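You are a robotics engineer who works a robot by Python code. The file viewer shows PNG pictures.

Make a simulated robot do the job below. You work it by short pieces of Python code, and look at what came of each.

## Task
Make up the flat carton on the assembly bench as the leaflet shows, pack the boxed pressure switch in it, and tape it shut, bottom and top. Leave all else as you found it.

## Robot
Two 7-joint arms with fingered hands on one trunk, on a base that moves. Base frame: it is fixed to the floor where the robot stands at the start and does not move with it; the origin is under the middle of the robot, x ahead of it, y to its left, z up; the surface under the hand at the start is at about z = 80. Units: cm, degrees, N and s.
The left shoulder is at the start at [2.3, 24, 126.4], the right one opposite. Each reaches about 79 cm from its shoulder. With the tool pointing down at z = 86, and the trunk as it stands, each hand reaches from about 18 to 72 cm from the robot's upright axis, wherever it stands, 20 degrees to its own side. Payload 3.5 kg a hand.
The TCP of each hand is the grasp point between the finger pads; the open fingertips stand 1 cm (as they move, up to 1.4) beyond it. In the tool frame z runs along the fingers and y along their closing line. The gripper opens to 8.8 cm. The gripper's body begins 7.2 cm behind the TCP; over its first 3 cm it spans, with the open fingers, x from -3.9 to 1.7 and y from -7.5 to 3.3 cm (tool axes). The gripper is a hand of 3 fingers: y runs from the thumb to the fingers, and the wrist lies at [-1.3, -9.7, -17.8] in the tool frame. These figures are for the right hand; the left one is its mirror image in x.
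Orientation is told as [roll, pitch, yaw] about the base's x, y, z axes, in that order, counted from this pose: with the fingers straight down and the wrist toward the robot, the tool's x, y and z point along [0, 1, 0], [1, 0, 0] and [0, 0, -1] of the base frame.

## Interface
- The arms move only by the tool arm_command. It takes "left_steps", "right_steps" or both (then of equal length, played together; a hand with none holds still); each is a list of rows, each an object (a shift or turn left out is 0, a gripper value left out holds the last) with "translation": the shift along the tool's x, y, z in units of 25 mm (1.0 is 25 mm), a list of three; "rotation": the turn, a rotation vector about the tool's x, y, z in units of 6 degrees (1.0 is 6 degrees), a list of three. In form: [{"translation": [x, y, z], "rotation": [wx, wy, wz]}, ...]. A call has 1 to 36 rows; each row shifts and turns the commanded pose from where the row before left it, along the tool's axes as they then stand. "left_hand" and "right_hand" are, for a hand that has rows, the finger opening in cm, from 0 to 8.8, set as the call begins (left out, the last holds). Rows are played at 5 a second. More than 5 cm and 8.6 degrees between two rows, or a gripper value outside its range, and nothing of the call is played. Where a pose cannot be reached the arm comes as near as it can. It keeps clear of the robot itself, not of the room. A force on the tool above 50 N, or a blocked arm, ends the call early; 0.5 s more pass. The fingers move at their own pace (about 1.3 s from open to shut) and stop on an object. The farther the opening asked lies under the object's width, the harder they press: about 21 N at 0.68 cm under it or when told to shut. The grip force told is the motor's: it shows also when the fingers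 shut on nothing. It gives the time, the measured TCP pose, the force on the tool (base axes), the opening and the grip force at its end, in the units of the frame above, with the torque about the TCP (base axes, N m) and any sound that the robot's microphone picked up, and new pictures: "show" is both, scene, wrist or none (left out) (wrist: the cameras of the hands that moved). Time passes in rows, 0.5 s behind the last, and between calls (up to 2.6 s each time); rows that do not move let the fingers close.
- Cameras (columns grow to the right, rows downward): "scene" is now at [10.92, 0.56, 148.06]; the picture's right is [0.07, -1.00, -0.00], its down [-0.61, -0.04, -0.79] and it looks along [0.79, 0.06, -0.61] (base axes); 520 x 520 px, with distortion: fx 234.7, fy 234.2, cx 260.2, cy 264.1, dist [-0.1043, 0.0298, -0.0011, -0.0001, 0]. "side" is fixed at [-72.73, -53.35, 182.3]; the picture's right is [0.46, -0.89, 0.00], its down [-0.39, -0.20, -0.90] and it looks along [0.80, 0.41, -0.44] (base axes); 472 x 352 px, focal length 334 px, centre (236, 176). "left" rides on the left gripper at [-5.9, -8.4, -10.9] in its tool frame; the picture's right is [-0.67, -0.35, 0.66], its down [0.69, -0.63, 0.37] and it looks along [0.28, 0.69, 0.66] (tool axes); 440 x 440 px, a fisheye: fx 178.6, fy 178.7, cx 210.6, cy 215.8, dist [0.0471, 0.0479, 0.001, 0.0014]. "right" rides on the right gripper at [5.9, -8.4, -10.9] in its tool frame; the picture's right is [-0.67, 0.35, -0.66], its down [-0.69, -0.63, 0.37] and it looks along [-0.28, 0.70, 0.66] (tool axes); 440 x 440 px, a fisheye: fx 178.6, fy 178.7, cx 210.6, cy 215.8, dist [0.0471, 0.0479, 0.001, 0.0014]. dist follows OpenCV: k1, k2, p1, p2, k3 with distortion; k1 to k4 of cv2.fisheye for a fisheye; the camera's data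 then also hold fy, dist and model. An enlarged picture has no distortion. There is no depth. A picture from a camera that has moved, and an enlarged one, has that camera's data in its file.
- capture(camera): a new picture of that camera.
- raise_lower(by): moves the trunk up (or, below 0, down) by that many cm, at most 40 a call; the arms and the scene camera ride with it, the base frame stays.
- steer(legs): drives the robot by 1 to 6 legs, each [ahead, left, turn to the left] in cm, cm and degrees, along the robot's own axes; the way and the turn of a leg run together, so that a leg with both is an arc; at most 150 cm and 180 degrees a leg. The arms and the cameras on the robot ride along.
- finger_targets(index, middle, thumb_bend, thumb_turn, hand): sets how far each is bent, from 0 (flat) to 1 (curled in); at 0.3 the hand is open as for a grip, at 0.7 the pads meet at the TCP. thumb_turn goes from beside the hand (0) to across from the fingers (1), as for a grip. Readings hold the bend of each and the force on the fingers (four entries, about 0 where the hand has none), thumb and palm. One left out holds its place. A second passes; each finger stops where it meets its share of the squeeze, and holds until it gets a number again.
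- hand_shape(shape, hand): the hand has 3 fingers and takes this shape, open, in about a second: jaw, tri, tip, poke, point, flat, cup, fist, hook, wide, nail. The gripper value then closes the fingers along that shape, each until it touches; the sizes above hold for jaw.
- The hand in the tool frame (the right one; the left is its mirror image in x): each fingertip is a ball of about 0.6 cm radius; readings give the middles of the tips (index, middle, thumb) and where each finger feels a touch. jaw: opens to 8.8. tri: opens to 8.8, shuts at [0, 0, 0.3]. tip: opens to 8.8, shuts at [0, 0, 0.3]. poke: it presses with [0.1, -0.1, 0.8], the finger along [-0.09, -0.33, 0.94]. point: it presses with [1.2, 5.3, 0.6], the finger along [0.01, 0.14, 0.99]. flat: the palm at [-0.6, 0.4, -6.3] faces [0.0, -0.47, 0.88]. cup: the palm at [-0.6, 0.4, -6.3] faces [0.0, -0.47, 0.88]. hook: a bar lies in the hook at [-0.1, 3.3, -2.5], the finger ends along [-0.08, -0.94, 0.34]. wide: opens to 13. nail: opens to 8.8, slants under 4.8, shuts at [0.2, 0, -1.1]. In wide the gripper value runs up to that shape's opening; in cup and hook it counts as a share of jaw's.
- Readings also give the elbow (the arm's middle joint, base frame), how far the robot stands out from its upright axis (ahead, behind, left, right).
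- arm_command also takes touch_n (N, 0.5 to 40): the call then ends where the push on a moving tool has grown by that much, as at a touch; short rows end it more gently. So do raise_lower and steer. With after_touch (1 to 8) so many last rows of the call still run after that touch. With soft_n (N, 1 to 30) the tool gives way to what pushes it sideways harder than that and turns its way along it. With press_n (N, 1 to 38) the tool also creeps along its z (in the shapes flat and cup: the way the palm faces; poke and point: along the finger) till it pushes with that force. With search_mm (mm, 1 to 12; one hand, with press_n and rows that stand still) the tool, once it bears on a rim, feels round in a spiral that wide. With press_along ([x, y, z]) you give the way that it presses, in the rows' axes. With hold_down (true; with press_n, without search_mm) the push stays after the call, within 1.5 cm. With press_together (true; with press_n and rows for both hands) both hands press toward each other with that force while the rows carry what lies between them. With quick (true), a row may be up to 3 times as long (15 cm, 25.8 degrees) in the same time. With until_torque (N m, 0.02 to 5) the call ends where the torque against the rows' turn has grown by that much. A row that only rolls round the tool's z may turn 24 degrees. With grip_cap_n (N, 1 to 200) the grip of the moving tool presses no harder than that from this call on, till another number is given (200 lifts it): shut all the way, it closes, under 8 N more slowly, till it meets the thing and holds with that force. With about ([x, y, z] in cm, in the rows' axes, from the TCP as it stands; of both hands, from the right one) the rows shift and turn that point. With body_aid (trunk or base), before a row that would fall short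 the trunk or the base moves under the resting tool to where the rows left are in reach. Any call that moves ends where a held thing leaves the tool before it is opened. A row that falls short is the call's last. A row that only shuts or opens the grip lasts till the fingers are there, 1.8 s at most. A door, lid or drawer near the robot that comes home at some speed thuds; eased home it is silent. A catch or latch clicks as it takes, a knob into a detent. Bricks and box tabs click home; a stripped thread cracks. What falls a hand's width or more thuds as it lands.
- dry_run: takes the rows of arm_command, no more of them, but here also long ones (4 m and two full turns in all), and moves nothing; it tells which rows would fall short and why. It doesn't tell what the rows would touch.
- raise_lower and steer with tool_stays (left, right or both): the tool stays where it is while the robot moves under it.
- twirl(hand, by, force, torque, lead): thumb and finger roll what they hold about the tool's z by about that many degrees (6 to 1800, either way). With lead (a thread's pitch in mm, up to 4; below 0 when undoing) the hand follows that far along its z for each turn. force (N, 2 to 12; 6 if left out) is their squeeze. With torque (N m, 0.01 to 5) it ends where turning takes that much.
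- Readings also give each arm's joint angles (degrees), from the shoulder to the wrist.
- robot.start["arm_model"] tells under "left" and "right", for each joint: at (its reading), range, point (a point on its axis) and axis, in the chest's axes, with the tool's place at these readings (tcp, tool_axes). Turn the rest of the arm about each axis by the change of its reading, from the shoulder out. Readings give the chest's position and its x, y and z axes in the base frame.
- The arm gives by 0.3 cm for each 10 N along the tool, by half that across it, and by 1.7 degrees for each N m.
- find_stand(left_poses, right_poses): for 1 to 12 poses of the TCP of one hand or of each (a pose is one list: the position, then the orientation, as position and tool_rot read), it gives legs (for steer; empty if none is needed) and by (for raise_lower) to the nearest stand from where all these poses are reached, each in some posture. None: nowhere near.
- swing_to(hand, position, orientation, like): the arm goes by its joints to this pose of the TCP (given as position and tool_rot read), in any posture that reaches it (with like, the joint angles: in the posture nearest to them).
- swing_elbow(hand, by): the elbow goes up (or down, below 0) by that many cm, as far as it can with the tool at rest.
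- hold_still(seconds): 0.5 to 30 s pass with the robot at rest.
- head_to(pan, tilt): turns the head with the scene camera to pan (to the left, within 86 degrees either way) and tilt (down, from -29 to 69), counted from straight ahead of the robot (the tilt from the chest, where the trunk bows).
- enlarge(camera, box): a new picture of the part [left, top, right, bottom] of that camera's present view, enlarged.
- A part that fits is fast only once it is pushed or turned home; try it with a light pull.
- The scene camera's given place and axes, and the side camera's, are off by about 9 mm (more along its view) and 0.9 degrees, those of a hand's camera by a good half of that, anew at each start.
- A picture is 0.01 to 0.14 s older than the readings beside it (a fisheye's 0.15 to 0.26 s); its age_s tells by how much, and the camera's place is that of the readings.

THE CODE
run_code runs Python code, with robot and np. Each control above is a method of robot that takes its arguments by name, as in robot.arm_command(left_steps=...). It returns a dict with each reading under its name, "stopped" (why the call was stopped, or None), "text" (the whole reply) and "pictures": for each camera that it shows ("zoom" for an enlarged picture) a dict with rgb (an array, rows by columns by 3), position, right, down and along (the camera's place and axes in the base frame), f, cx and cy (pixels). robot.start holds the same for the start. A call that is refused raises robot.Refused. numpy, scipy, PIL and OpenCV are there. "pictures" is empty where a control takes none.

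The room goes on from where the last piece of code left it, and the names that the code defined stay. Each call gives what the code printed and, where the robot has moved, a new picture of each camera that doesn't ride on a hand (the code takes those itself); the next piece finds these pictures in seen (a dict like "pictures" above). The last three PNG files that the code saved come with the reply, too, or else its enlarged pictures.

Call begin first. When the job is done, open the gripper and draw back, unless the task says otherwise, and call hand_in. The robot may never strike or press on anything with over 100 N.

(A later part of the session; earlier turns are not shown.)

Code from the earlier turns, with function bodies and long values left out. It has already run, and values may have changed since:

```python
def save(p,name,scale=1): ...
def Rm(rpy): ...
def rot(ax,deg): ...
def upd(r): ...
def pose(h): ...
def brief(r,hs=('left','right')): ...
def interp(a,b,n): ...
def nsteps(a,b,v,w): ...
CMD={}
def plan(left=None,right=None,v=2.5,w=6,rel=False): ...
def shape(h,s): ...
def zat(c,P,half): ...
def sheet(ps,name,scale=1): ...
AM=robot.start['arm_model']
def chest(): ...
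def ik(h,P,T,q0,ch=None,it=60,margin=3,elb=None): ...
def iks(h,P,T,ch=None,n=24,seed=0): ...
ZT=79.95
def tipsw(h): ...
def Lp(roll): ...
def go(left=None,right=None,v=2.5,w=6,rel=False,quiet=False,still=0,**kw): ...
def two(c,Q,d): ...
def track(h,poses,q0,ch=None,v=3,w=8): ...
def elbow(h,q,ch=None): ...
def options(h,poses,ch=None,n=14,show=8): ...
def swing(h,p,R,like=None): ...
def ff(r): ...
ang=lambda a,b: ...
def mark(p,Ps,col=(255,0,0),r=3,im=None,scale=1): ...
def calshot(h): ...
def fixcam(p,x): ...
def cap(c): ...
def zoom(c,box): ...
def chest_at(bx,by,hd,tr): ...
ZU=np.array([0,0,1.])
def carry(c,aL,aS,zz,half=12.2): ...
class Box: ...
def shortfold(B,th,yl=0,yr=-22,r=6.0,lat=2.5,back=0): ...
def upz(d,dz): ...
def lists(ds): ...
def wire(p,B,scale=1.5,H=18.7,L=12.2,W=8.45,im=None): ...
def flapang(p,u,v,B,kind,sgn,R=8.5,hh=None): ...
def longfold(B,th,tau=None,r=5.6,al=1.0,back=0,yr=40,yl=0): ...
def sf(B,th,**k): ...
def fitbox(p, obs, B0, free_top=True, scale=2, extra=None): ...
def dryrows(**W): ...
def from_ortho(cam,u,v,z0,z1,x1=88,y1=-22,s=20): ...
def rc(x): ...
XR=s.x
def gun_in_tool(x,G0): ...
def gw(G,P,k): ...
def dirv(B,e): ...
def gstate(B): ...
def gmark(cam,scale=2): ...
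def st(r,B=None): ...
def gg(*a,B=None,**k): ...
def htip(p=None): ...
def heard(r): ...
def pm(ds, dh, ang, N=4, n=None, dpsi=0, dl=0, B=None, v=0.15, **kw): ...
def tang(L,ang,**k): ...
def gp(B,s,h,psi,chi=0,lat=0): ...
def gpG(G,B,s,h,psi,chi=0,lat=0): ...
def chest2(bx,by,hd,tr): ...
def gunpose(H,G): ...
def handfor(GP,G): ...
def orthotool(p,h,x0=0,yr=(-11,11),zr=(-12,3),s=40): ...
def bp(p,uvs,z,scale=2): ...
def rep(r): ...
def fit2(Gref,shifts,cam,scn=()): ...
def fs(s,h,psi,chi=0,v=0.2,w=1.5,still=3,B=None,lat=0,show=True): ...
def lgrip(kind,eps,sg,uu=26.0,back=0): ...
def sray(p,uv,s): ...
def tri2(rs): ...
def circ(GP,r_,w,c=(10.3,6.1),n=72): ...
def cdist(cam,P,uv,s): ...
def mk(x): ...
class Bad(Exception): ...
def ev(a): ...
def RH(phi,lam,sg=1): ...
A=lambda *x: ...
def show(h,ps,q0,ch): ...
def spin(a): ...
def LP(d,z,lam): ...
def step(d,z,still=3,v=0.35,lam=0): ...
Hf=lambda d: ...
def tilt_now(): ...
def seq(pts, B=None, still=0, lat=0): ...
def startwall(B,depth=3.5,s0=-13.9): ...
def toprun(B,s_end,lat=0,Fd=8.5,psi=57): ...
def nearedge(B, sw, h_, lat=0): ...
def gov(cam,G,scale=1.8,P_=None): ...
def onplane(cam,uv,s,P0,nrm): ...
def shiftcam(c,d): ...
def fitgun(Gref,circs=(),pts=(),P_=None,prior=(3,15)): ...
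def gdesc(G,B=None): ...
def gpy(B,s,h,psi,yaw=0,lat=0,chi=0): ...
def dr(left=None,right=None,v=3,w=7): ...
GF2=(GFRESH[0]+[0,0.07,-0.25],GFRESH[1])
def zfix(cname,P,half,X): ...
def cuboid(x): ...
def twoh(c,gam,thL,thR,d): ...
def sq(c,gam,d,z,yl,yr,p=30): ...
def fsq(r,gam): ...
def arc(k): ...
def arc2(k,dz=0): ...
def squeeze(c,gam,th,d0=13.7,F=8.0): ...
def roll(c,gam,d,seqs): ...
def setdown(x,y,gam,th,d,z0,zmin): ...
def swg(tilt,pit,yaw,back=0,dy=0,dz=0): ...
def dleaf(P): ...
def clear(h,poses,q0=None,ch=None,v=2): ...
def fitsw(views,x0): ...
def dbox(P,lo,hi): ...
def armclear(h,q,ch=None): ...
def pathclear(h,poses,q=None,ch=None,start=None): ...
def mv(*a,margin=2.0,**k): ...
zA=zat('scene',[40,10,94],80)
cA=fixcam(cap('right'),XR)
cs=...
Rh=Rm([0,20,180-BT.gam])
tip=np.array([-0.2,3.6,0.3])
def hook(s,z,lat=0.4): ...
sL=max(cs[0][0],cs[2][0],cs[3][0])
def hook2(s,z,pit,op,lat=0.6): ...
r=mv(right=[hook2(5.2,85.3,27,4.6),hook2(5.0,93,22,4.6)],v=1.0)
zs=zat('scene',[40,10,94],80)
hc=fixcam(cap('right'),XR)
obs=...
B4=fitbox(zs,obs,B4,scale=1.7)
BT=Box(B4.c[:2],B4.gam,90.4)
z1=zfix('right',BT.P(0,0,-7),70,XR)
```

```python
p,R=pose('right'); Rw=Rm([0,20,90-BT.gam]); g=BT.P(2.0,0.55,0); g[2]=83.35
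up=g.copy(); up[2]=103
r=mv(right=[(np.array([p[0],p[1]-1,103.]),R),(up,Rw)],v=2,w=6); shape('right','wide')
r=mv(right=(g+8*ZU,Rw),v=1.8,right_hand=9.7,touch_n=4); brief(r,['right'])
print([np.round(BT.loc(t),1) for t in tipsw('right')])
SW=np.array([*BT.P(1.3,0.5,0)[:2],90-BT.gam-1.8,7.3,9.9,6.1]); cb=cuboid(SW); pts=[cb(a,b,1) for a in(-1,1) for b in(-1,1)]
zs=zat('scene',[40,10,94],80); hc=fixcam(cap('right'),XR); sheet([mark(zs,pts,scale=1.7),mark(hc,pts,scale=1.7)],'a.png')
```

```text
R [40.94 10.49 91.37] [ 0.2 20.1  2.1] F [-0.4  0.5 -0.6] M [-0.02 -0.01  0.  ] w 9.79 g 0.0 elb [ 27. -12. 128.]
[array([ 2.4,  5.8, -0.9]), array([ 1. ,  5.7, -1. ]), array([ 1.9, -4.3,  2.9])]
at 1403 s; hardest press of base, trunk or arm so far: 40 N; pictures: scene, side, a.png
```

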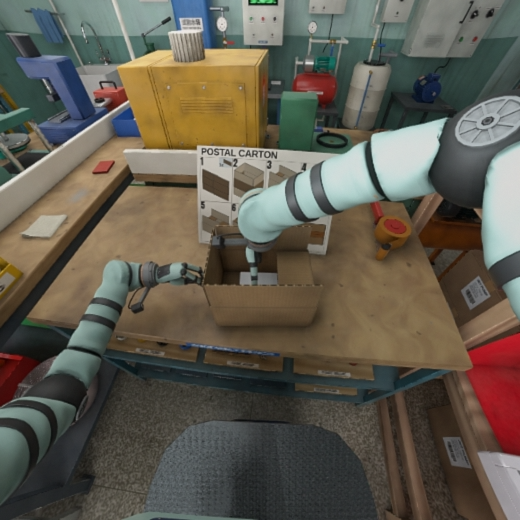

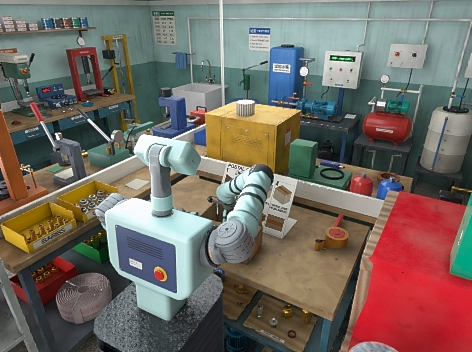

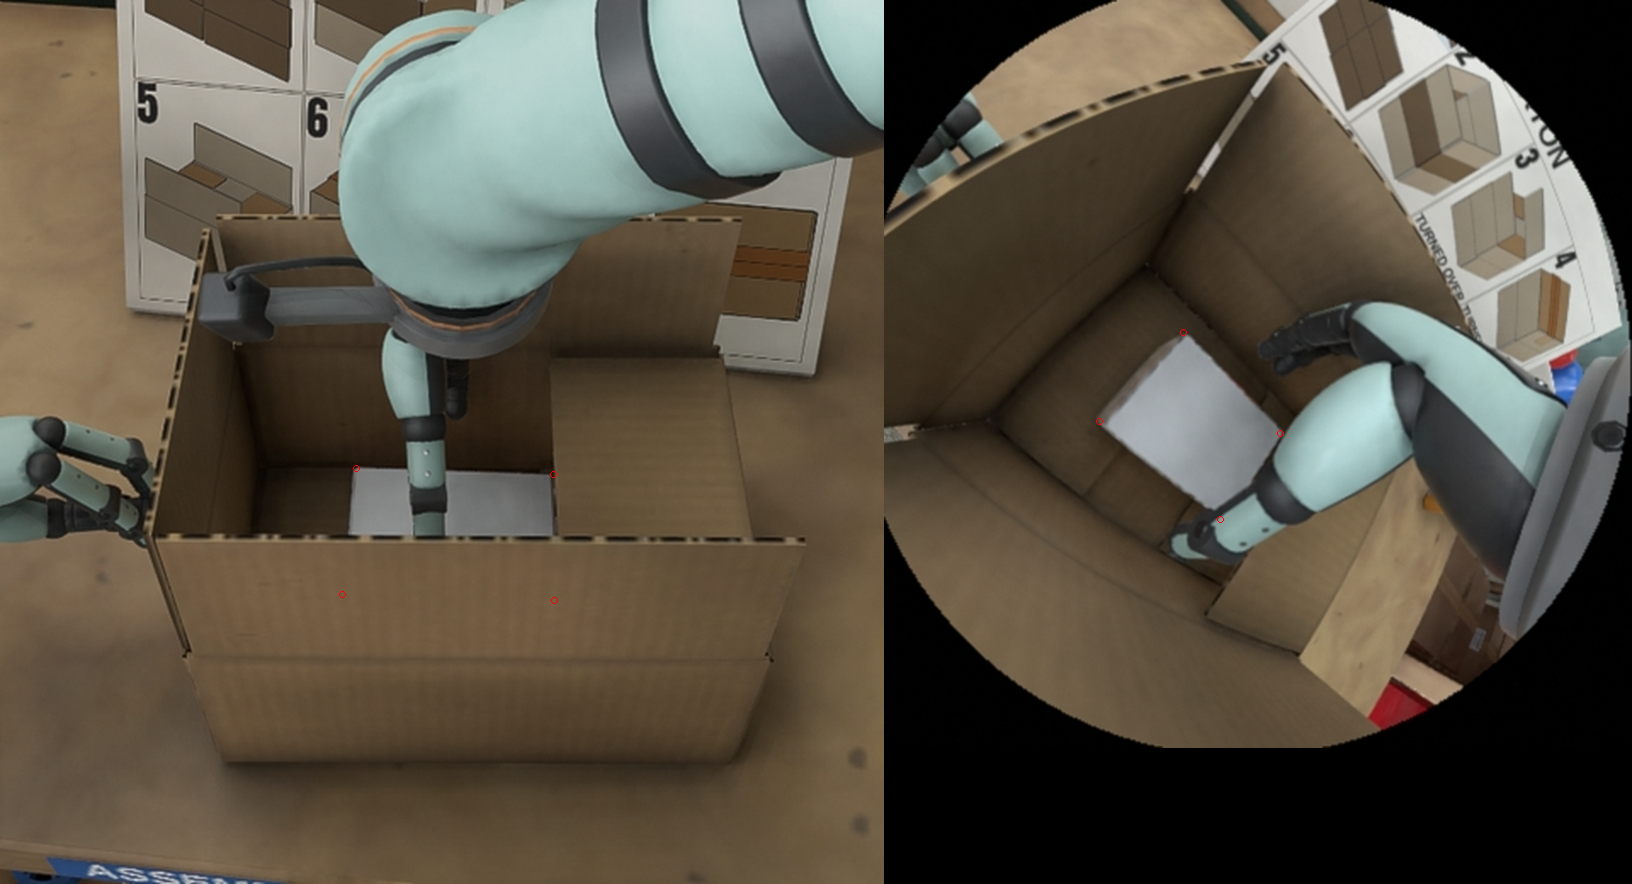

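```python
g=BT.P(1.55,0.5,0); g[2]=83.4
r=mv(right=[(g+6*ZU,Rw),(g,Rw)],v=0.6,touch_n=3.5); rep(r)
if r['bad']: raise Bad('touch')
r=upd(robot.arm_command(right_steps=[{}]*2,right_hand=8.6)); rep(r); r=upd(robot.arm_command(right_steps=[{}]*4,right_hand=0)); rep(r)
r=mv(right=(g+1.3*ZU,Rw),v=0.3,still=3,check=False); rep(r); print(r['right_mean force'])
hc=fixcam(cap('right'),XR); zs=zat('scene',[40,10,94],80); sheet([zs,mark(hc,[x+1.3*ZU for x in pts],scale=1)],'a.png',1.7)
```

```text
w 9.79 [0.0, 0.1, 0.0, 0.1, 0.1, 0.0] tips [[0.49, 5.43, 0.04], [-0.91, 5.43, 0.16], [-0.03, -5.33, -0.11]] touch None F [-0.1, 0.0, 1.5] [40.65, 10.16, 83.41]
w 8.0 [4.7, 0.6, 0.1, 0.0, 6.1, 0.0] tips [[0.53, 4.81, 0.38], [-0.92, 4.91, 0.26], [-0.01, -4.99, 0.11]] touch [[0.67, 2.87, -3.39], [-0.91, 4.4, 0.52], [0.06, -4.31, -1.26]] F [0.2, 0.1, 1.7] [40.75, 10.13, 83.41]
w 8.58 [3.0, 0.8, 0.0, 0.1, 6.7, 0.0] tips [[0.53, 4.81, 0.38], [-0.92, 4.91, 0.26], [0.04, -5.2, 0.12]] touch [[0.68, 2.86, -3.45], [-0.92, 4.34, 0.45], [0.1, -4.13, -1.3]] F [-1.3, -0.2, 2.7] [40.7, 10.19, 83.41]
w 8.11 [11.5, 4.0, 0.0, 0.1, 13.7, 0.0] tips [[0.48, 4.54, 0.48], [-0.85, 4.55, 0.36], [-0.06, -4.66, 0.37]] touch [[0.54, 3.55, -1.16], [-0.89, 4.06, 0.48], [0.12, -4.14, -0.4]] F [1.1, 0.5, -2.7] [40.77, 10.02, 84.69]
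[0.21, 0.25, -2.2]
at 1411 s; hardest press of base, trunk or arm so far: 40 N; pictures: scene, side, a.png
```

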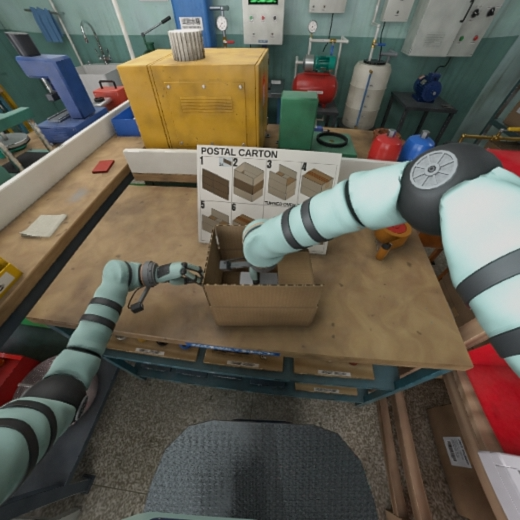

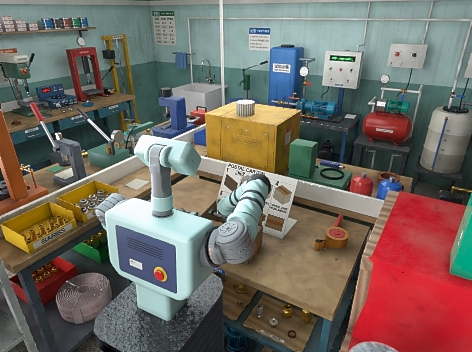

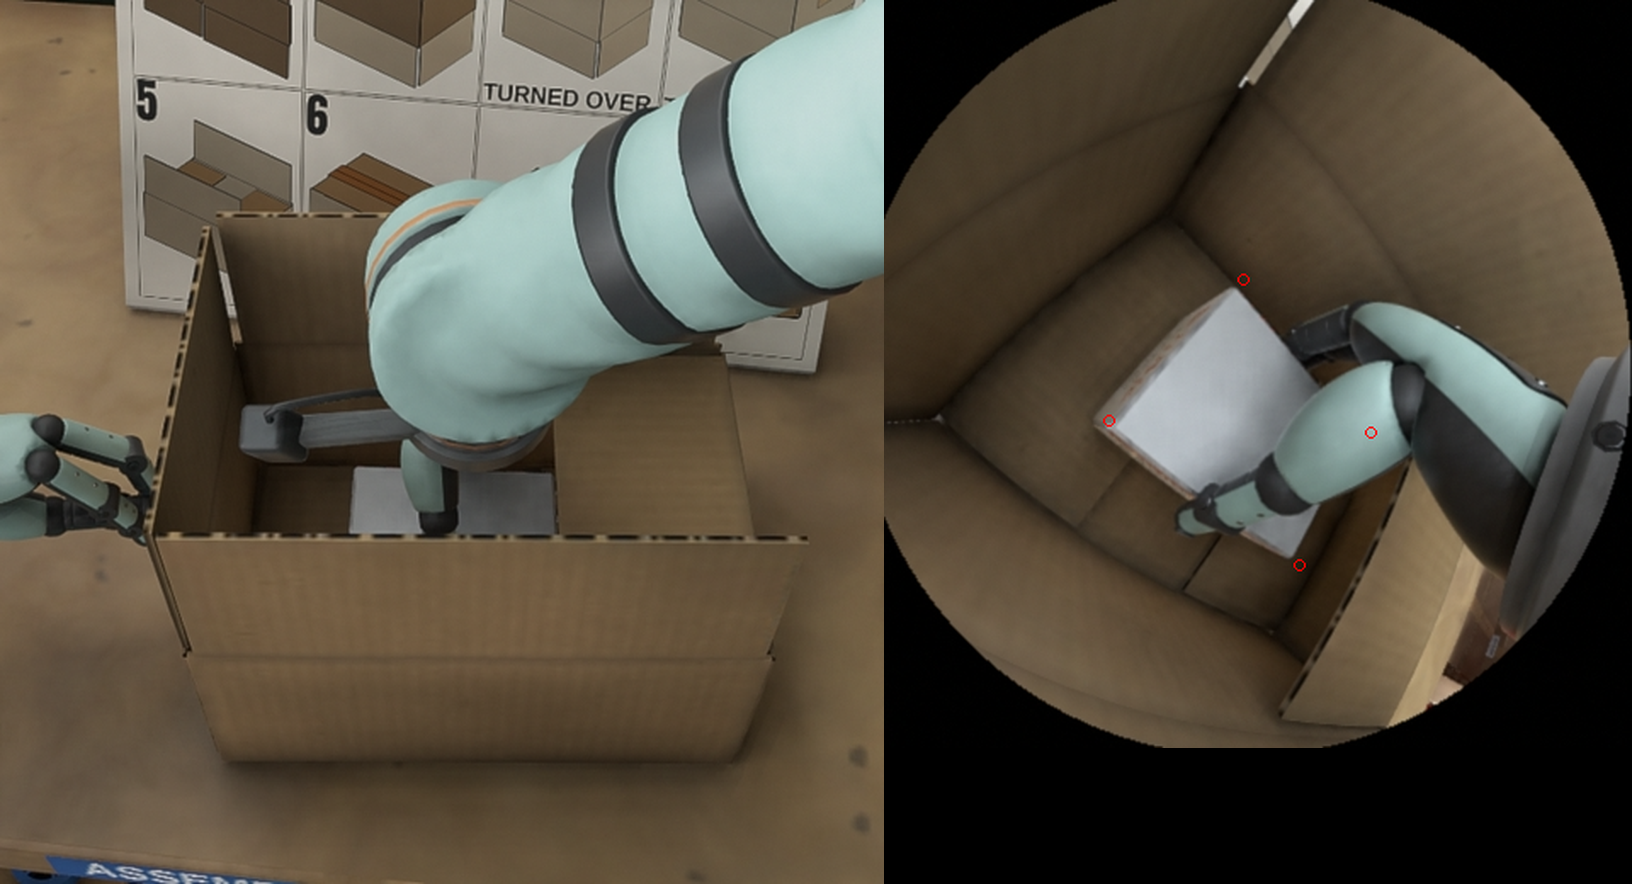

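```python
r=mv(right=(g+2.1*ZU,Rw),v=0.3,rel=True,still=3,check=False); rep(r); print(r['right_mean force'])
g2=g-2.35*BT.t
r=mv(right=(g2+2.1*ZU,Rw),v=0.4,rel=True,still=3,check=False); rep(r); print(r['right_mean force'])
for dz in(1.6,1.2,0.9,0.6,0.4):
    r=mv(right=(g2+dz*ZU,Rw),rel=True,still=3,check=False); print(dz,r['right_mean force'])
    if r['right_mean force'][2]>0.3: break
r=upd(robot.arm_command(right_steps=[{}]*5,right_hand=9.7)); CMD.pop('right',None); print(heard(r)); rep(r)
p,R=pose('right'); r=mv(right=[(p+0.4*BT.t+3*ZU,R),(p+1.0*BT.t+9*ZU,R)],v=0.8,touch_n=4)
hc=fixcam(cap('right'),XR); zs=zat('scene',[40,10,94],80); sheet([zs,hc],'a.png',1.7)
```

```text
w 7.93 [12.6, 6.5, 0.0, 0.0, 19.3, 0.0] tips [[0.48, 4.43, 0.38], [-0.85, 4.55, 0.36], [-0.03, -4.5, 0.24]] touch [[0.39, 4.08, 0.5], [-0.89, 4.24, 0.47], [0.01, -3.89, -0.39]] F [-0.1, 0.3, -2.8] [40.88, 9.91, 85.35]
[-0.06, -0.19, -2.93]
w 7.98 [12.1, 6.6, 0.0, 0.1, 19.1, 0.0] tips [[0.48, 4.43, 0.38], [-0.85, 4.55, 0.36], [-0.03, -4.5, 0.24]] touch [[0.53, 4.13, 0.45], [-0.95, 4.16, 0.55], [-0.08, -3.9, -0.33]] F [-0.5, 0.5, -4.0] [40.83, 7.63, 85.41]
[0.03, -0.11, -3.25]
1.6 [-0.25, 0.63, -2.14]
1.2 [-1.8, 0.18, 5.34]

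w 9.57 [0.1, 0.0, 0.1, 0.0, 0.1, 0.0] tips [[0.47, 5.31, 0.08], [-0.91, 5.39, 0.13], [0.0, -5.55, -0.14]] touch None F [-0.2, -0.4, -0.5] [40.77, 7.68, 85.03]
at 1424 s; hardest press of base, trunk or arm so far: 40 N; pictures: scene, side, a.png
```

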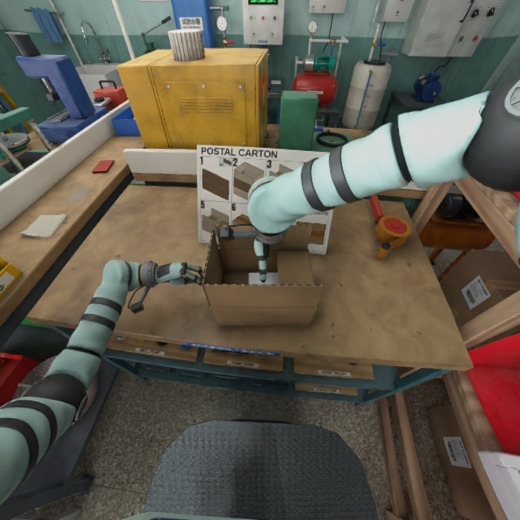

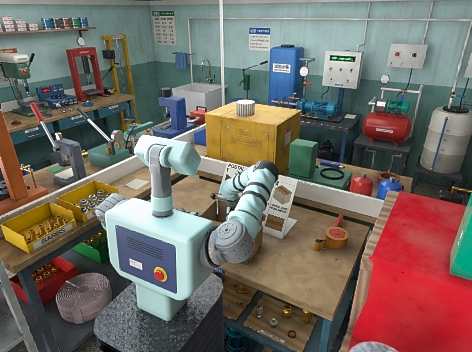

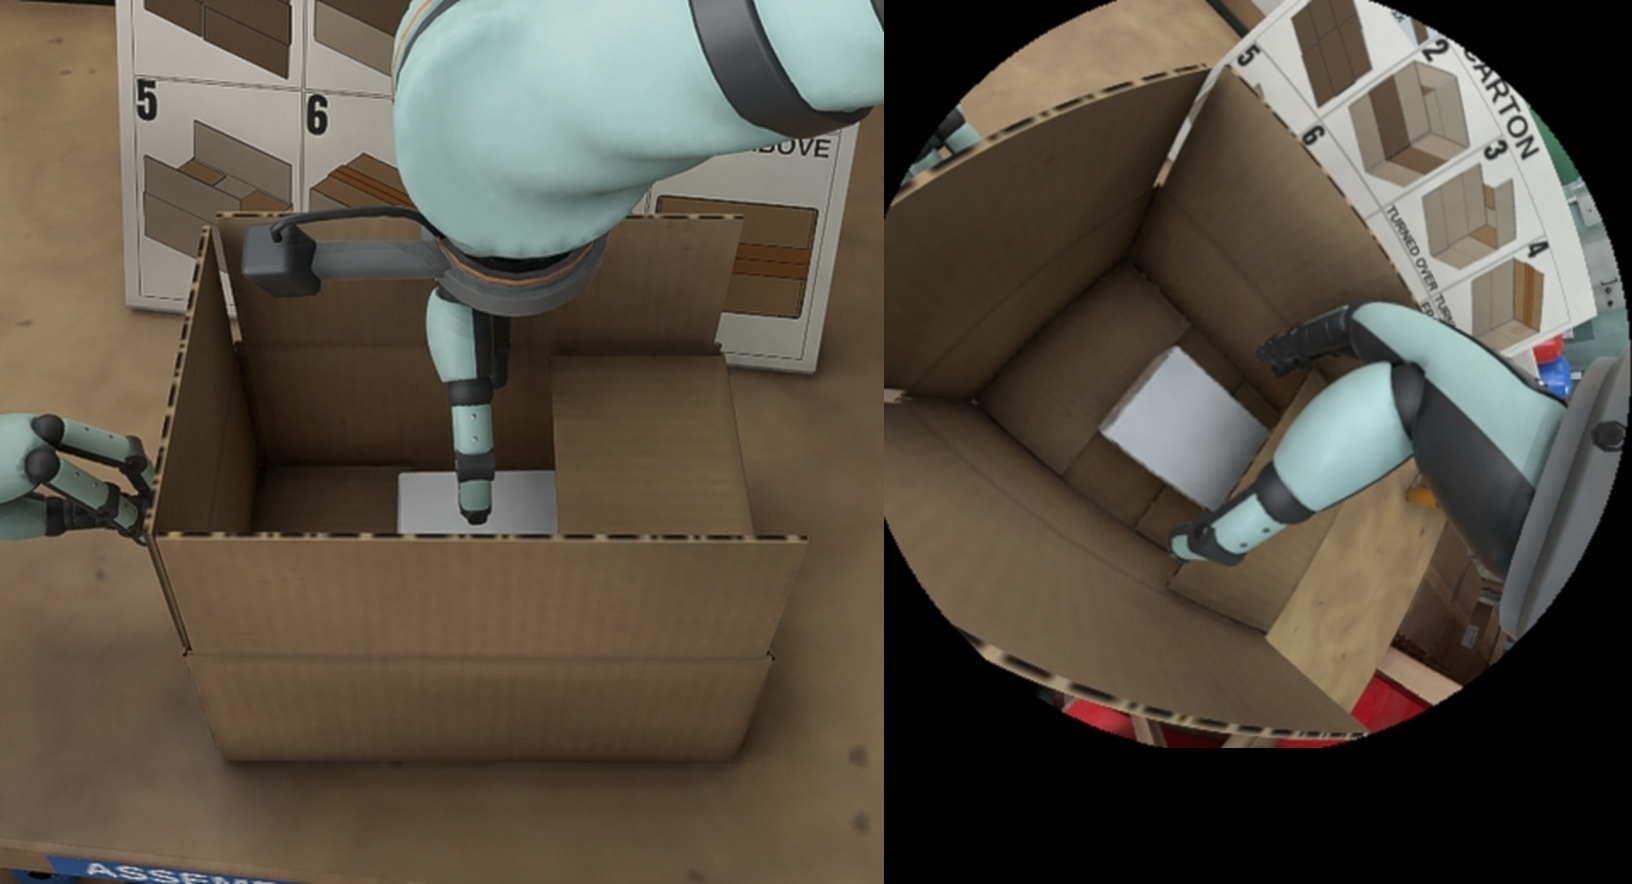

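```python
print([np.round(BT.loc(x),2) for x in bp(zs,[(399,473)],86.2,1.7)],[np.round(BT.loc(x),2) for x in bp(hc,[(1173-884,345),(1102-884,431)],86.2,1.7)])
p,R=pose('right'); RSr=Rm([0,-50,82]); stopR=BT.P(-13.4,0.6,-3.2)
r=mv(right=(np.array([p[0],p[1],104.]),R),v=2); shape('right','jaw')
a=sf(BT,-4,back=1.2)['left']; pl,Rl=pose('left')
r=mv(right=[(np.array([41,-8,105.]),Rm([0,-10,50])),(stopR+[0,-6,8],RSr),(stopR+[0,-1.5,0],RSr)],left=[(pl+[0,4,3],Rl),(a[0]+[0,3,2],a[1]),a],right_hand=0,left_hand=0,v=2.2); brief(r)
r=mv(right=(stopR+[0,0.4,0],RSr),v=0.2,touch_n=1.2); print(BT.loc(pose('right')[0]))
print(pathclear('left',[sf(BT,t)['left'] for t in(0,30,60,90,123)]),dr(left=[sf(BT,t)['left'] for t in(0,30,60,90,123)]))
zs=zat('scene',[40,9,94],100); sheet([zs,cap('left')],'a.png',1.7)
```

```text
[array([ 3.96,  3.81, -4.2 ])] [array([ 3.98,  3.77, -4.2 ]), array([ 3.82, -3.58, -4.2 ])]
L [40.53 23.35 96.27] [  0.    0.1 -88. ] F [-0.3  1.1  1.3] M [-0.05  0.03  0.07] w 0.0 g 21.4 elb [ 18.  48. 106.]
R [41.49 -6.26 87.19] [ -0.1 -50.5  82. ] F [-0.1  0.5  0.6] M [0.01 0.02 0.02] w 0.0 g 21.0 elb [ 11. -29.  96.]
  > left_touch: [-, [1.38, 3.09, -2.16], -]
STOPPED: stopped in row 10 (right hand): the force on the tool changed by as much as was asked; the commanded pose now lies on the row's line, as far along as the tool got
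R [41.36 -4.87 87.11] [ -0.3 -50.1  82. ] F [ 0.4  0.6 -0.4] M [-0.01  0.01 -0.01] w 0.0 g 21.2 elb [ 11. -29.  95.]
  > left_touch: [-, [1.21, 3.08, -2.15], -]
[-13.43   0.57  -3.29]
((np.float64(14.2), 'bench', array([ 19.,  42., 101.])), array([ 47.42,  31.02, -33.77,  85.86, 103.04, -92.48, -19.42])) every row is in reach
at 1436 s; hardest press of base, trunk or arm so far: 40 N; pictures: scene, side, a.png
```

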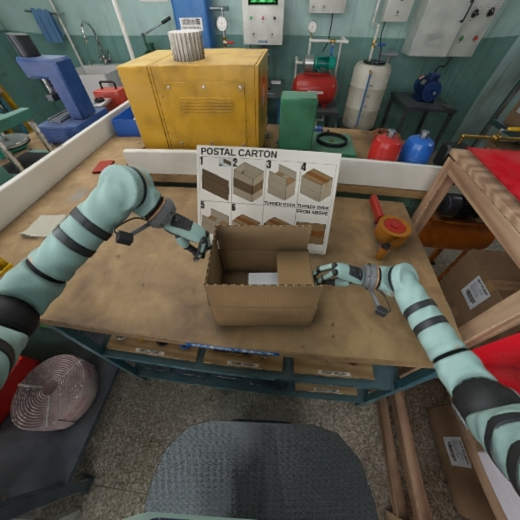

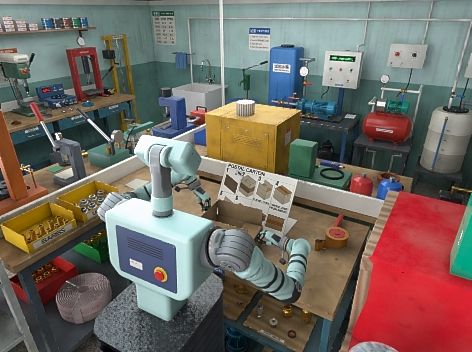

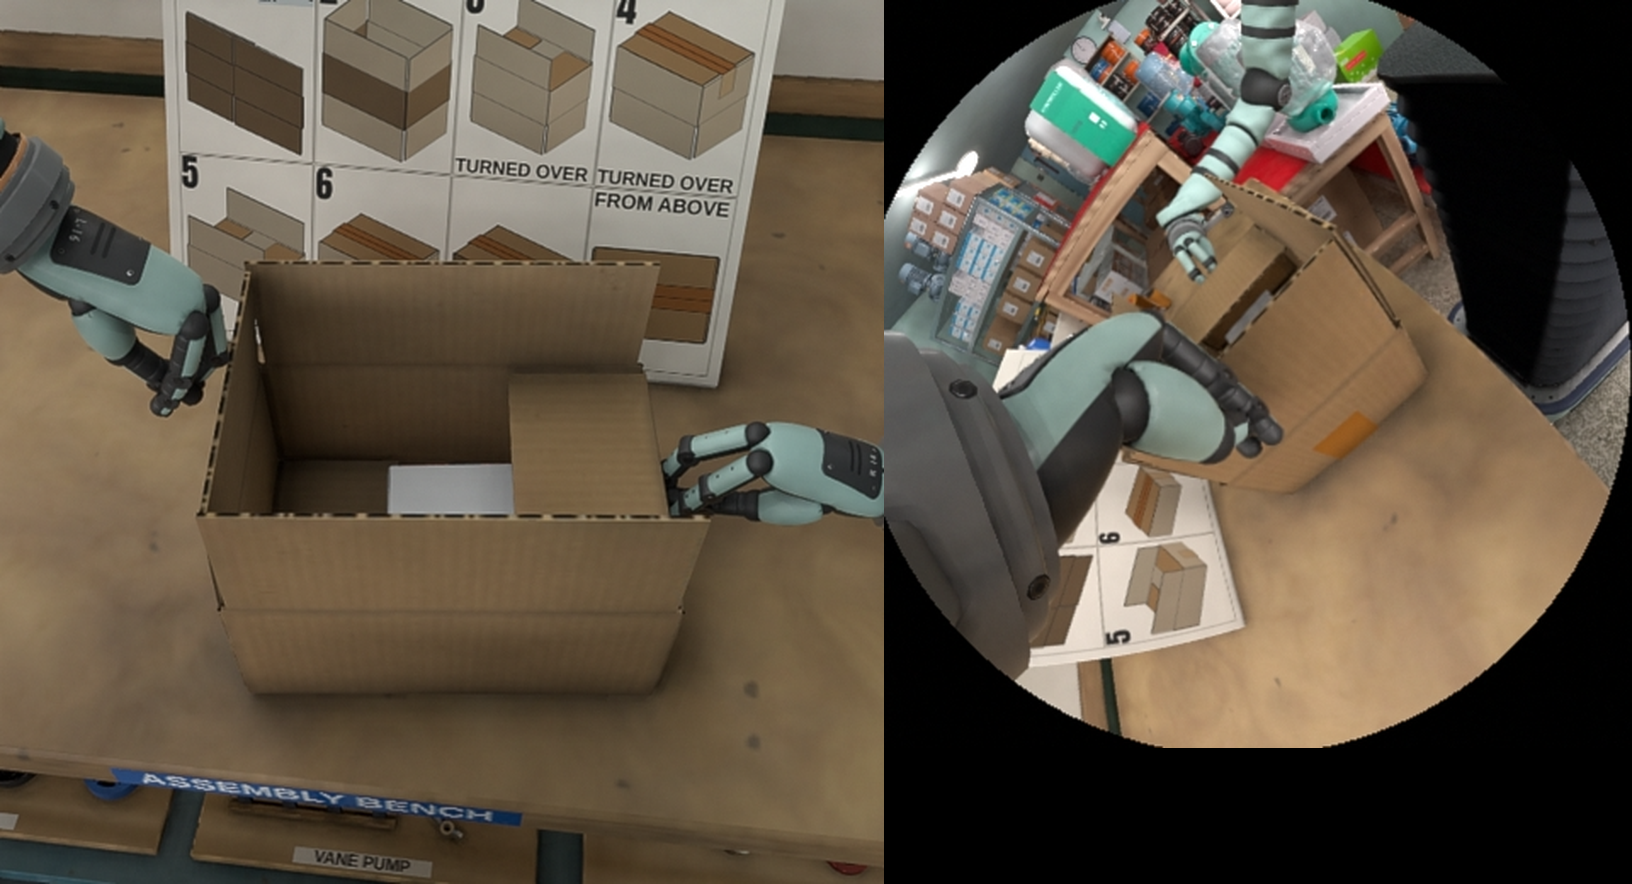

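```python
for grp in([0,15,30],[45,60,75],[90,100,110],[117,123]):
    r=mv(left=[sf(BT,t)['left'] for t in grp],v=0.7,touch_n=8,still=1); print(grp[-1],r['left_force'],r['right_force'],np.round(BT.loc(pose('left')[0]),1))
    if r['bad']: break
zA=zat('scene',[40,9,94],80); cA=cap('left')
p,R=pose('left'); r=mv(left=(p+[0,-0.5,7],R),v=0.8)
zs=zat('scene',[40,9,94],80); cl=cap('left'); sheet([zA,zs],'a.png',1.7); sheet([cA,cl],'b.png',1.7)
```

```text
30 [0.3, 4.1, 0.8] [1.3, -3.2, 0.9] [10.4  0.6  5.6]
75 [0.9, 2.8, 2.6] [0.4, -3.6, 0.6] [6.9 0.6 2.3]
110 [1.9, -0.9, 3.5] [-0.5, -1.1, 0.0] [ 6.6  0.5 -1.4]
123 [-0.9, -3.5, 2.9] [-0.1, 0.3, -0.2] [ 6.9  0.6 -2.7]
at 1448 s; hardest press of base, trunk or arm so far: 40 N; pictures: scene, side, a.png, b.png
```

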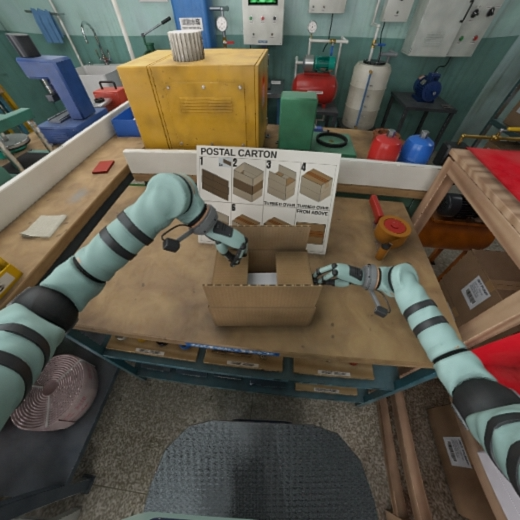

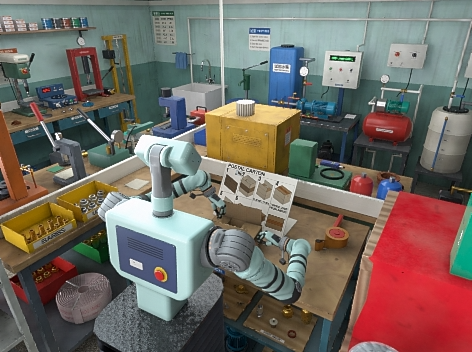

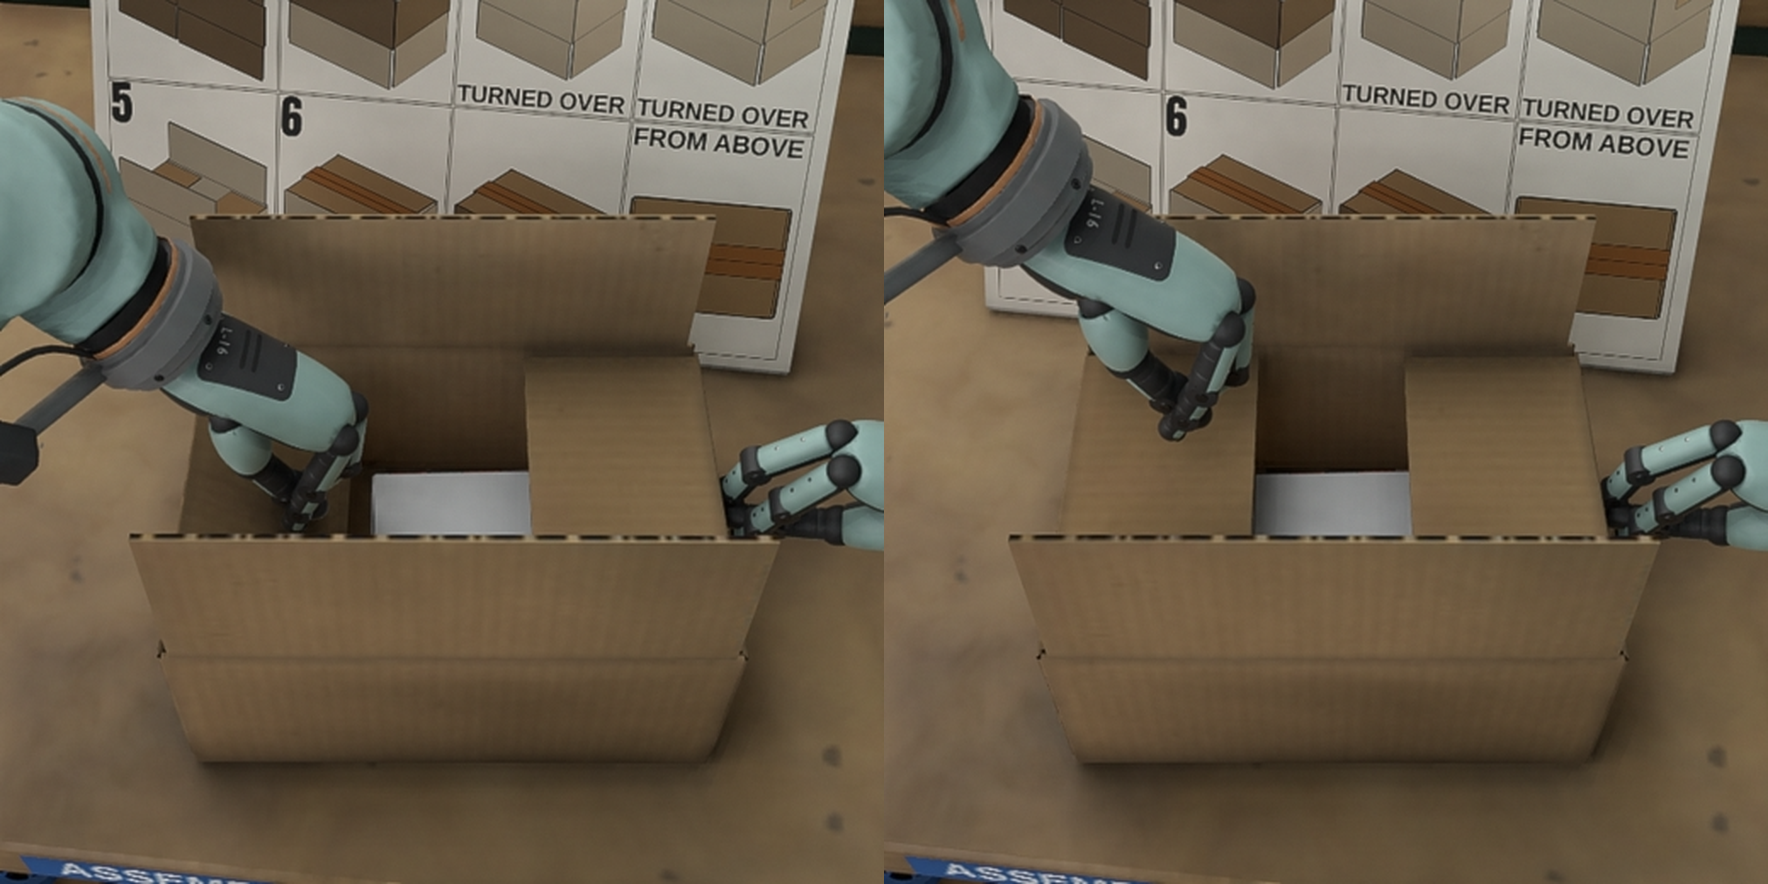

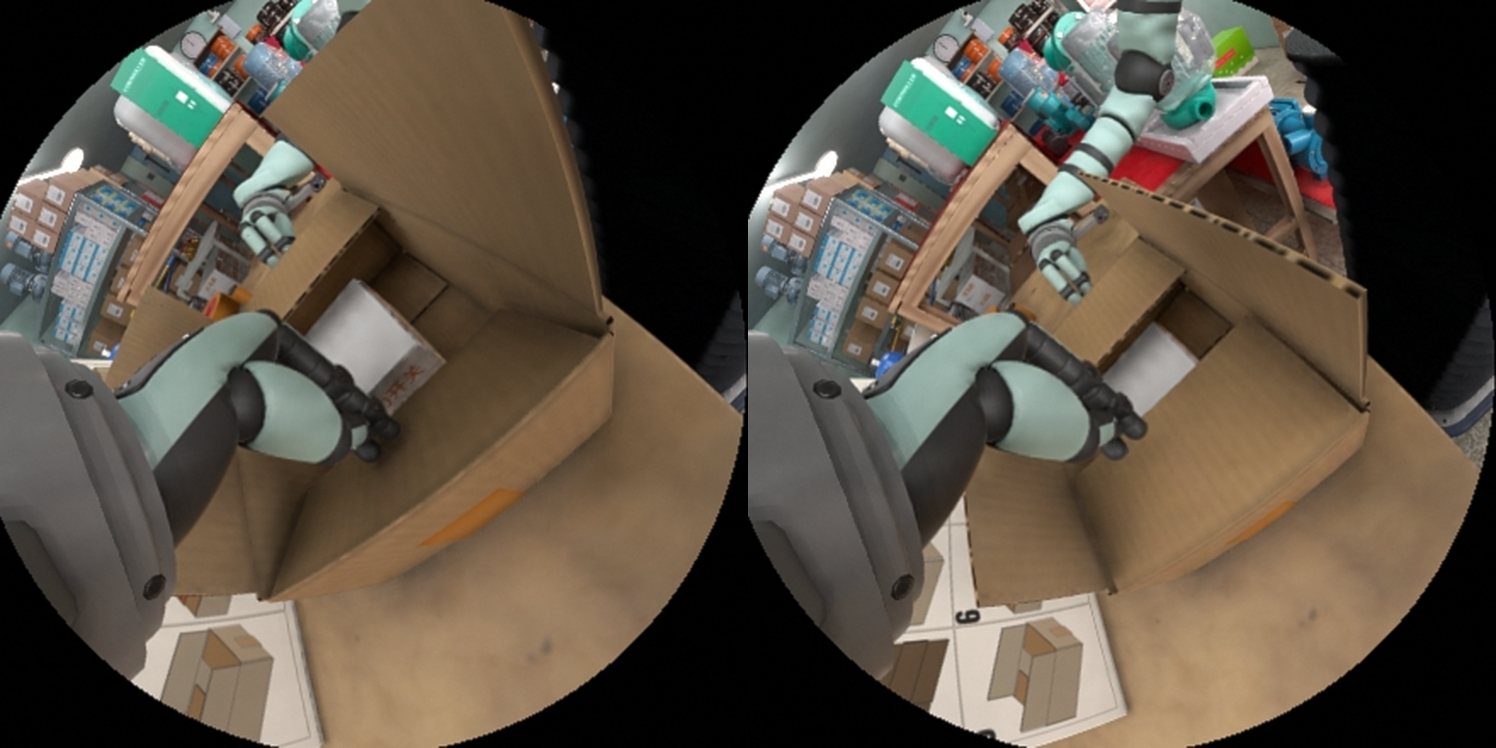

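```python
GT=GF2
def tapeposes(B):
    return [gpy(B,*x) for x in [(-17,3,66,0),(-13.6,-3.5,71,0),(-13.4,1.2,58,0),(-5,1.2,57,0),(5,1.2,57,0),(11.5,1.2,55,0),(13.8,-1,34,-8),(13.0,-5,33,-8),(13.0,-5,48,-8),(17,2,50,0)]]
def holdposes(B):
    Q=rot('z',43.1-B.gam); return [(B.P(7,0,0.6),Q@Rm([28,-2.6,-134])),(B.P(4,6.4,0.3),Q@Rm([0,-18,-95]))]
def evalpath(h,ps,q0,ch):
    q,e=ik(h,ps[0][0],ps[0][1],q0,ch); lo,hi=np.array(AM[h]['range']).T; wv=e; mg=99; cl=(99,''); els=[]
    for a,b in zip(ps[:-1],ps[1:]):
        for p,R in interp(a,b,nsteps(a,b,3,8)):
            q,e=ik(h,p,R,q,ch,it=20); wv=max(wv,e); mg=min(mg,np.min(np.minimum(q-lo,hi-q))); cl=min(cl,armclear(h,q,ch))
        els.append(elbow(h,q,ch))
    els=np.array(els); return 'err %.1f mg %d clr %.1f %s elb %s..%s'%(wv,mg,cl[0],cl[1],np.round(els.min(0)),np.round(els.max(0)))
qR=[45,45,-30,75,150,-30,-120]; qL=[68,41,-46,79,137,-79,-33]
for gam in(43,52):
  B=Box((40.5,7),gam,90.4)
  for bx,by,tr in((-8,11.5,-8),(-8,11.5,-2),(-11,11.5,-4),(-8,16,-4),(-8,7,-4)):
    ch=chest2(bx,by,0,tr)
    print(gam,bx,by,tr,'R',evalpath('right',tapeposes(B),qR,ch)); print('            L',evalpath('left',holdposes(B)[::-1],qL,ch))
```

```text
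43 -8 11.5 -8 R err 0.0 mg 3 clr 3.8 bench elb [-11. -17.  88.]..[10. -4. 91.]
            L err 0.0 mg 38 clr 15.2 bench elb [ 21.  48. 104.]..[ 21.  48. 104.]
43 -8 11.5 -2 R err 0.0 mg 3 clr 3.8 bench elb [-12. -13.  95.]..[12. -1. 99.]
            L err 0.0 mg 38 clr 15.2 bench elb [ 18.  46. 107.]..[ 18.  46. 107.]
43 -11 11.5 -4 R err 0.0 mg 3 clr 3.8 bench elb [-12. -14.  93.]..[12. -1. 99.]
            L err 0.0 mg 35 clr 15.2 bench elb [ 17.  45. 107.]..[ 17.  45. 107.]
43 -8 16 -4 R err 0.0 mg 3 clr 3.8 bench elb [-13. -11.  93.]..[12.  3. 97.]
            L err 0.0 mg 42 clr 15.2 bench elb [ 21.  48. 106.]..[ 21.  48. 106.]
43 -8 7 -4 R err 0.0 mg 3 clr 3.8 bench elb [-11. -17.  93.]..[11. -5. 96.]
            L err 0.0 mg 34 clr 15.2 bench elb [ 17.  45. 106.]..[ 17.  45. 106.]
52 -8 11.5 -8 R err 0.0 mg 3 clr 3.4 bench elb [-11. -17.  88.]..[ 6. -1. 91.]
            L err 0.0 mg 29 clr 15.2 bench elb [ 22.  46. 104.]..[ 22.  46. 104.]
52 -8 11.5 -2 R err 0.0 mg 3 clr 3.8 bench elb [-11. -13.  95.]..[ 8. -1. 97.]
            L err 0.0 mg 30 clr 15.2 bench elb [ 19.  44. 108.]..[ 19.  44. 108.]
52 -11 11.5 -4 R err 0.0 mg 3 clr 3.8 bench elb [-11. -14.  93.]..[ 7. -1. 96.]
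            L err 0.0 mg 26 clr 15.2 bench elb [ 18.  43. 107.]..[ 18.  43. 107.]
52 -8 16 -4 R err 0.0 mg 3 clr 3.8 bench elb [-12. -11.  93.]..[ 7.  3. 95.]
            L err 0.0 mg 32 clr 15.2 bench elb [ 21.  46. 107.]..[ 21.  46. 107.]
52 -8 7 -4 R err 0.0 mg 3 clr 3.8 bench elb [ -9. -17.  93.]..[ 7. -5. 95.]
            L err 0.0 mg 26 clr 15.2 bench elb [ 19.  44. 106.]..[ 19.  44. 106.]
at 1448 s; hardest press of base, trunk or arm so far: 40 N; pictures: none, as the robot has not moved
```

```python
pr,Rr=pose('right'); r=mv(right=[(pr+[0,-3,0],Rr),(pr+[0,-9,12],Rm([0,-50,60]))],v=2); print(r['right_joint angles'],r['robot x, y, heading'],r['trunk travel left (down, up)'])
bx0,by0,_=r['robot x, y, heading']
def drfull(h,ps,v=9,w=22):
    rw,cur=plan(ps if h=='left' else None,ps if h=='right' else None,v,w)
    n=len(rw[h]); t=robot.dry_run(**{h+'_steps':rw[h][:36]})['text'].split('\n')[0]; return n,t[:200]
for gam in(43,50):
  for ox,oy in((-50,4.6),(-53,4.6),(-53,0),(-56,2)):
    B=Box((bx0-ox,by0-oy),gam,90.4); ps=tapeposes(B); pre=(ps[0][0]+[0,0,6],Rm([0,-70,46]))
    print(gam,ox,oy,drfull('right',[pre]+ps))
```

```text
[17.0, 42.4, -1.9, 100.2, 131.1, -58.4, -49.4] [-8.14, 7.54, 0.3] [-26.3, 19.2]
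43 -50 4.6 (15, 'every row is in reach')
43 -53 4.6 (15, 'every row is in reach')
43 -53 0 (15, 'every row is in reach')
43 -56 2 (15, 'every row is in reach')
50 -50 4.6 (15, 'every row is in reach')
50 -53 4.6 (16, 'every row is in reach')
50 -53 0 (16, "right hand would fall short: row 13, 14, 15, 16 (row 13: the arm would meet the robot's body; short by 1.1 cm and 4.0 degrees; another posture of the arm reaches the last pose; with body_aid the robot")
50 -56 2 (16, "right hand would fall short: row 15, 16 (row 15: the arm would meet the robot's body; short by 2.1 cm and 11.0 degrees; another posture of the arm reaches the last pose; with body_aid the robot looks ")
at 1451 s; hardest press of base, trunk or arm so far: 40 N; pictures: scene, side
```

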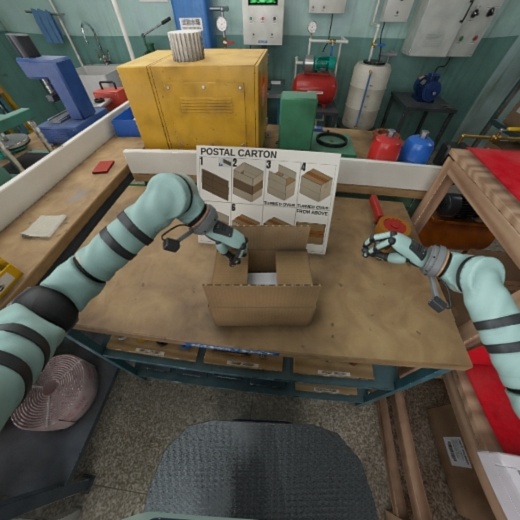

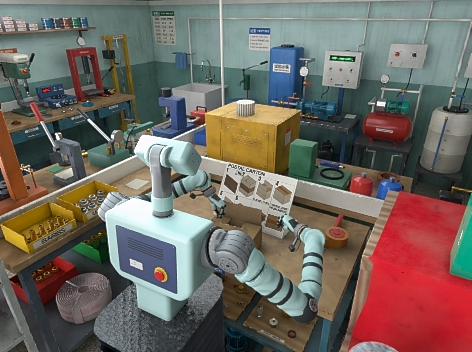

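```python
KN={'left':np.array([0.85,2.5,-2.45]),'right':np.array([-0.85,2.5,-2.45])}
def kq(B,dk,k,z=88.3,p=35):
    out={}
    for h,sg,y0,y1 in(('left',1,-100,-72),('right',-1,72,100)):
        R=Rm([0,-p,y0+(y1-y0)*k]); P=B.P(sg*dk,0,0); P[2]=z; out[h]=(P-R@KN[h],R)
    return out
BF=Box((40,3),43,90.4)
def Bk(k): return Box(BT.c[:2]*(1-k)+BF.c[:2]*k,BT.gam*(1-k)+BF.gam*k,90.4)
pl,Rl=pose('left'); a=kq(BT,16,0,z=100); b=kq(BT,14.5,0)
print(pathclear('left',[(pl+[0,4,5],Rl),a['left'],b['left']]+[kq(Bk(k),12.7,k)['left'] for k in(0,.5,1)]))
print(pathclear('right',[a['right'],b['right']]+[kq(Bk(k),12.7,k)['right'] for k in(0,.5,1)]))
r=mv(left=[(pl+[0,4,5],Rl),a['left'],b['left']],right=[a['right'],a['right'],b['right']],v=2,touch_n=5); brief(r)
ks=np.linspace(0,1,13)
print(dr(left=[kq(Bk(k),12.7,k)['left'] for k in ks],right=[kq(Bk(k),12.7,k)['right'] for k in ks]))
```

```text
((6.7, 'bench', array([15., 44., 98.])), array([  6.3 ,  18.99, -16.54, 109.98,  94.48, -67.16, -40.87]))
((6.7, 'bench', array([  8., -32.,  95.])), array([  67.5 ,   19.56,  -29.71,    5.  ,  155.08, -117.77,  -77.33]))
L [39.05 23.95 84.66] [  0.2 -34.8 -99.8] F [ 1.3 -0.5 -0.4] M [-0.01  0.02 -0.01] w 0.0 g 21.0 elb [15. 44. 98.]
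R [39.57 -6.24 84.94] [ -0.2 -34.9  72.3] F [-0.7  0.3  0.3] M [ 0.01 -0.01  0.  ] w 0.0 g 21.3 elb [  8. -32.  96.]
right hand would fall short: row 12, 13 (row 12: the arm is stretched; short by 0.6 cm and 2.0 degrees; the last pose is in reach with the trunk moved by -10.0 cm; with b
at 1461 s; hardest press of base, trunk or arm so far: 40 N; pictures: scene, side
```

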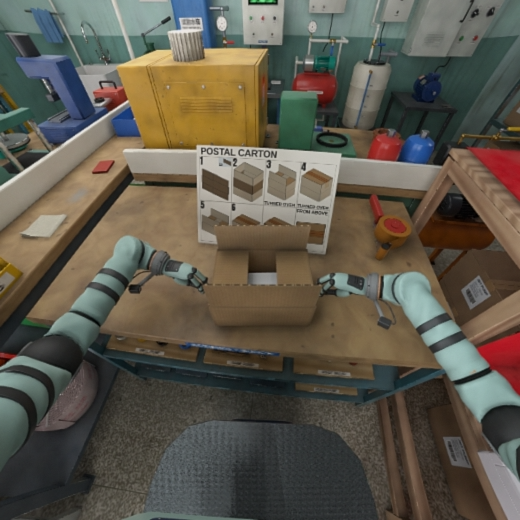

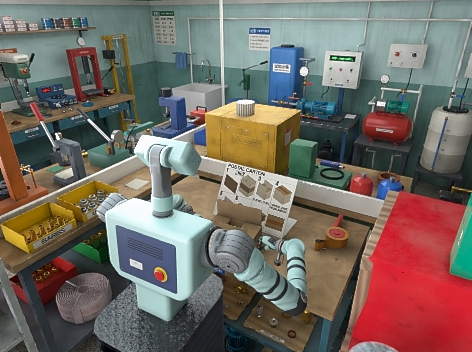

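```python
r=upd(robot.steer(legs=[[3.5,0,0]],tool_stays='both')); CMD.clear(); print(r['robot x, y, heading'],r['stopped'])
print(dr(left=[kq(Bk(k),12.7,k)['left'] for k in ks],right=[kq(Bk(k),12.7,k)['right'] for k in ks]))
print(pathclear('left',[kq(Bk(k),12.7,k)['left'] for k in(0,.5,1)])[0],pathclear('right',[kq(Bk(k),12.7,k)['right'] for k in(0,.5,1)])[0])
dk=13.4; r=mv(**kq(BT,dk,0),v=0.4,still=3,check=False)
for i in range(12):
    f=fsq(r,90-BT.gam); print(round(dk,2),np.round(f,1))
    if min(f[:2])>5.5: break
    dk-=0.2 if min(f[:2])<0.8 else float(np.clip((6.5-min(f[:2]))/30,0.05,0.12))
    r=mv(**kq(BT,dk,0),rel=True,still=3,check=False)
print(r.get('left_touch'),r.get('right_touch'))
```

```text
[-4.65, 7.69, 0.0] None
every row is in reach
(6.7, 'bench', array([15., 44., 96.])) (6.7, 'bench', array([  9., -33.,  94.]))
13.4 [-0.1 -0.1  0.4]
13.2 [ 0.2 -0.2  0.1]
13.0 [ 3.3  2.5 -0.2]
12.88 [ 5.8  5.9 -0.6]
[None, [0.99, 2.75, -2.2], None] [None, [-0.34, 3.16, -2.08], None]
at 1467 s; hardest press of base, trunk or arm so far: 40 N; pictures: scene, side
```

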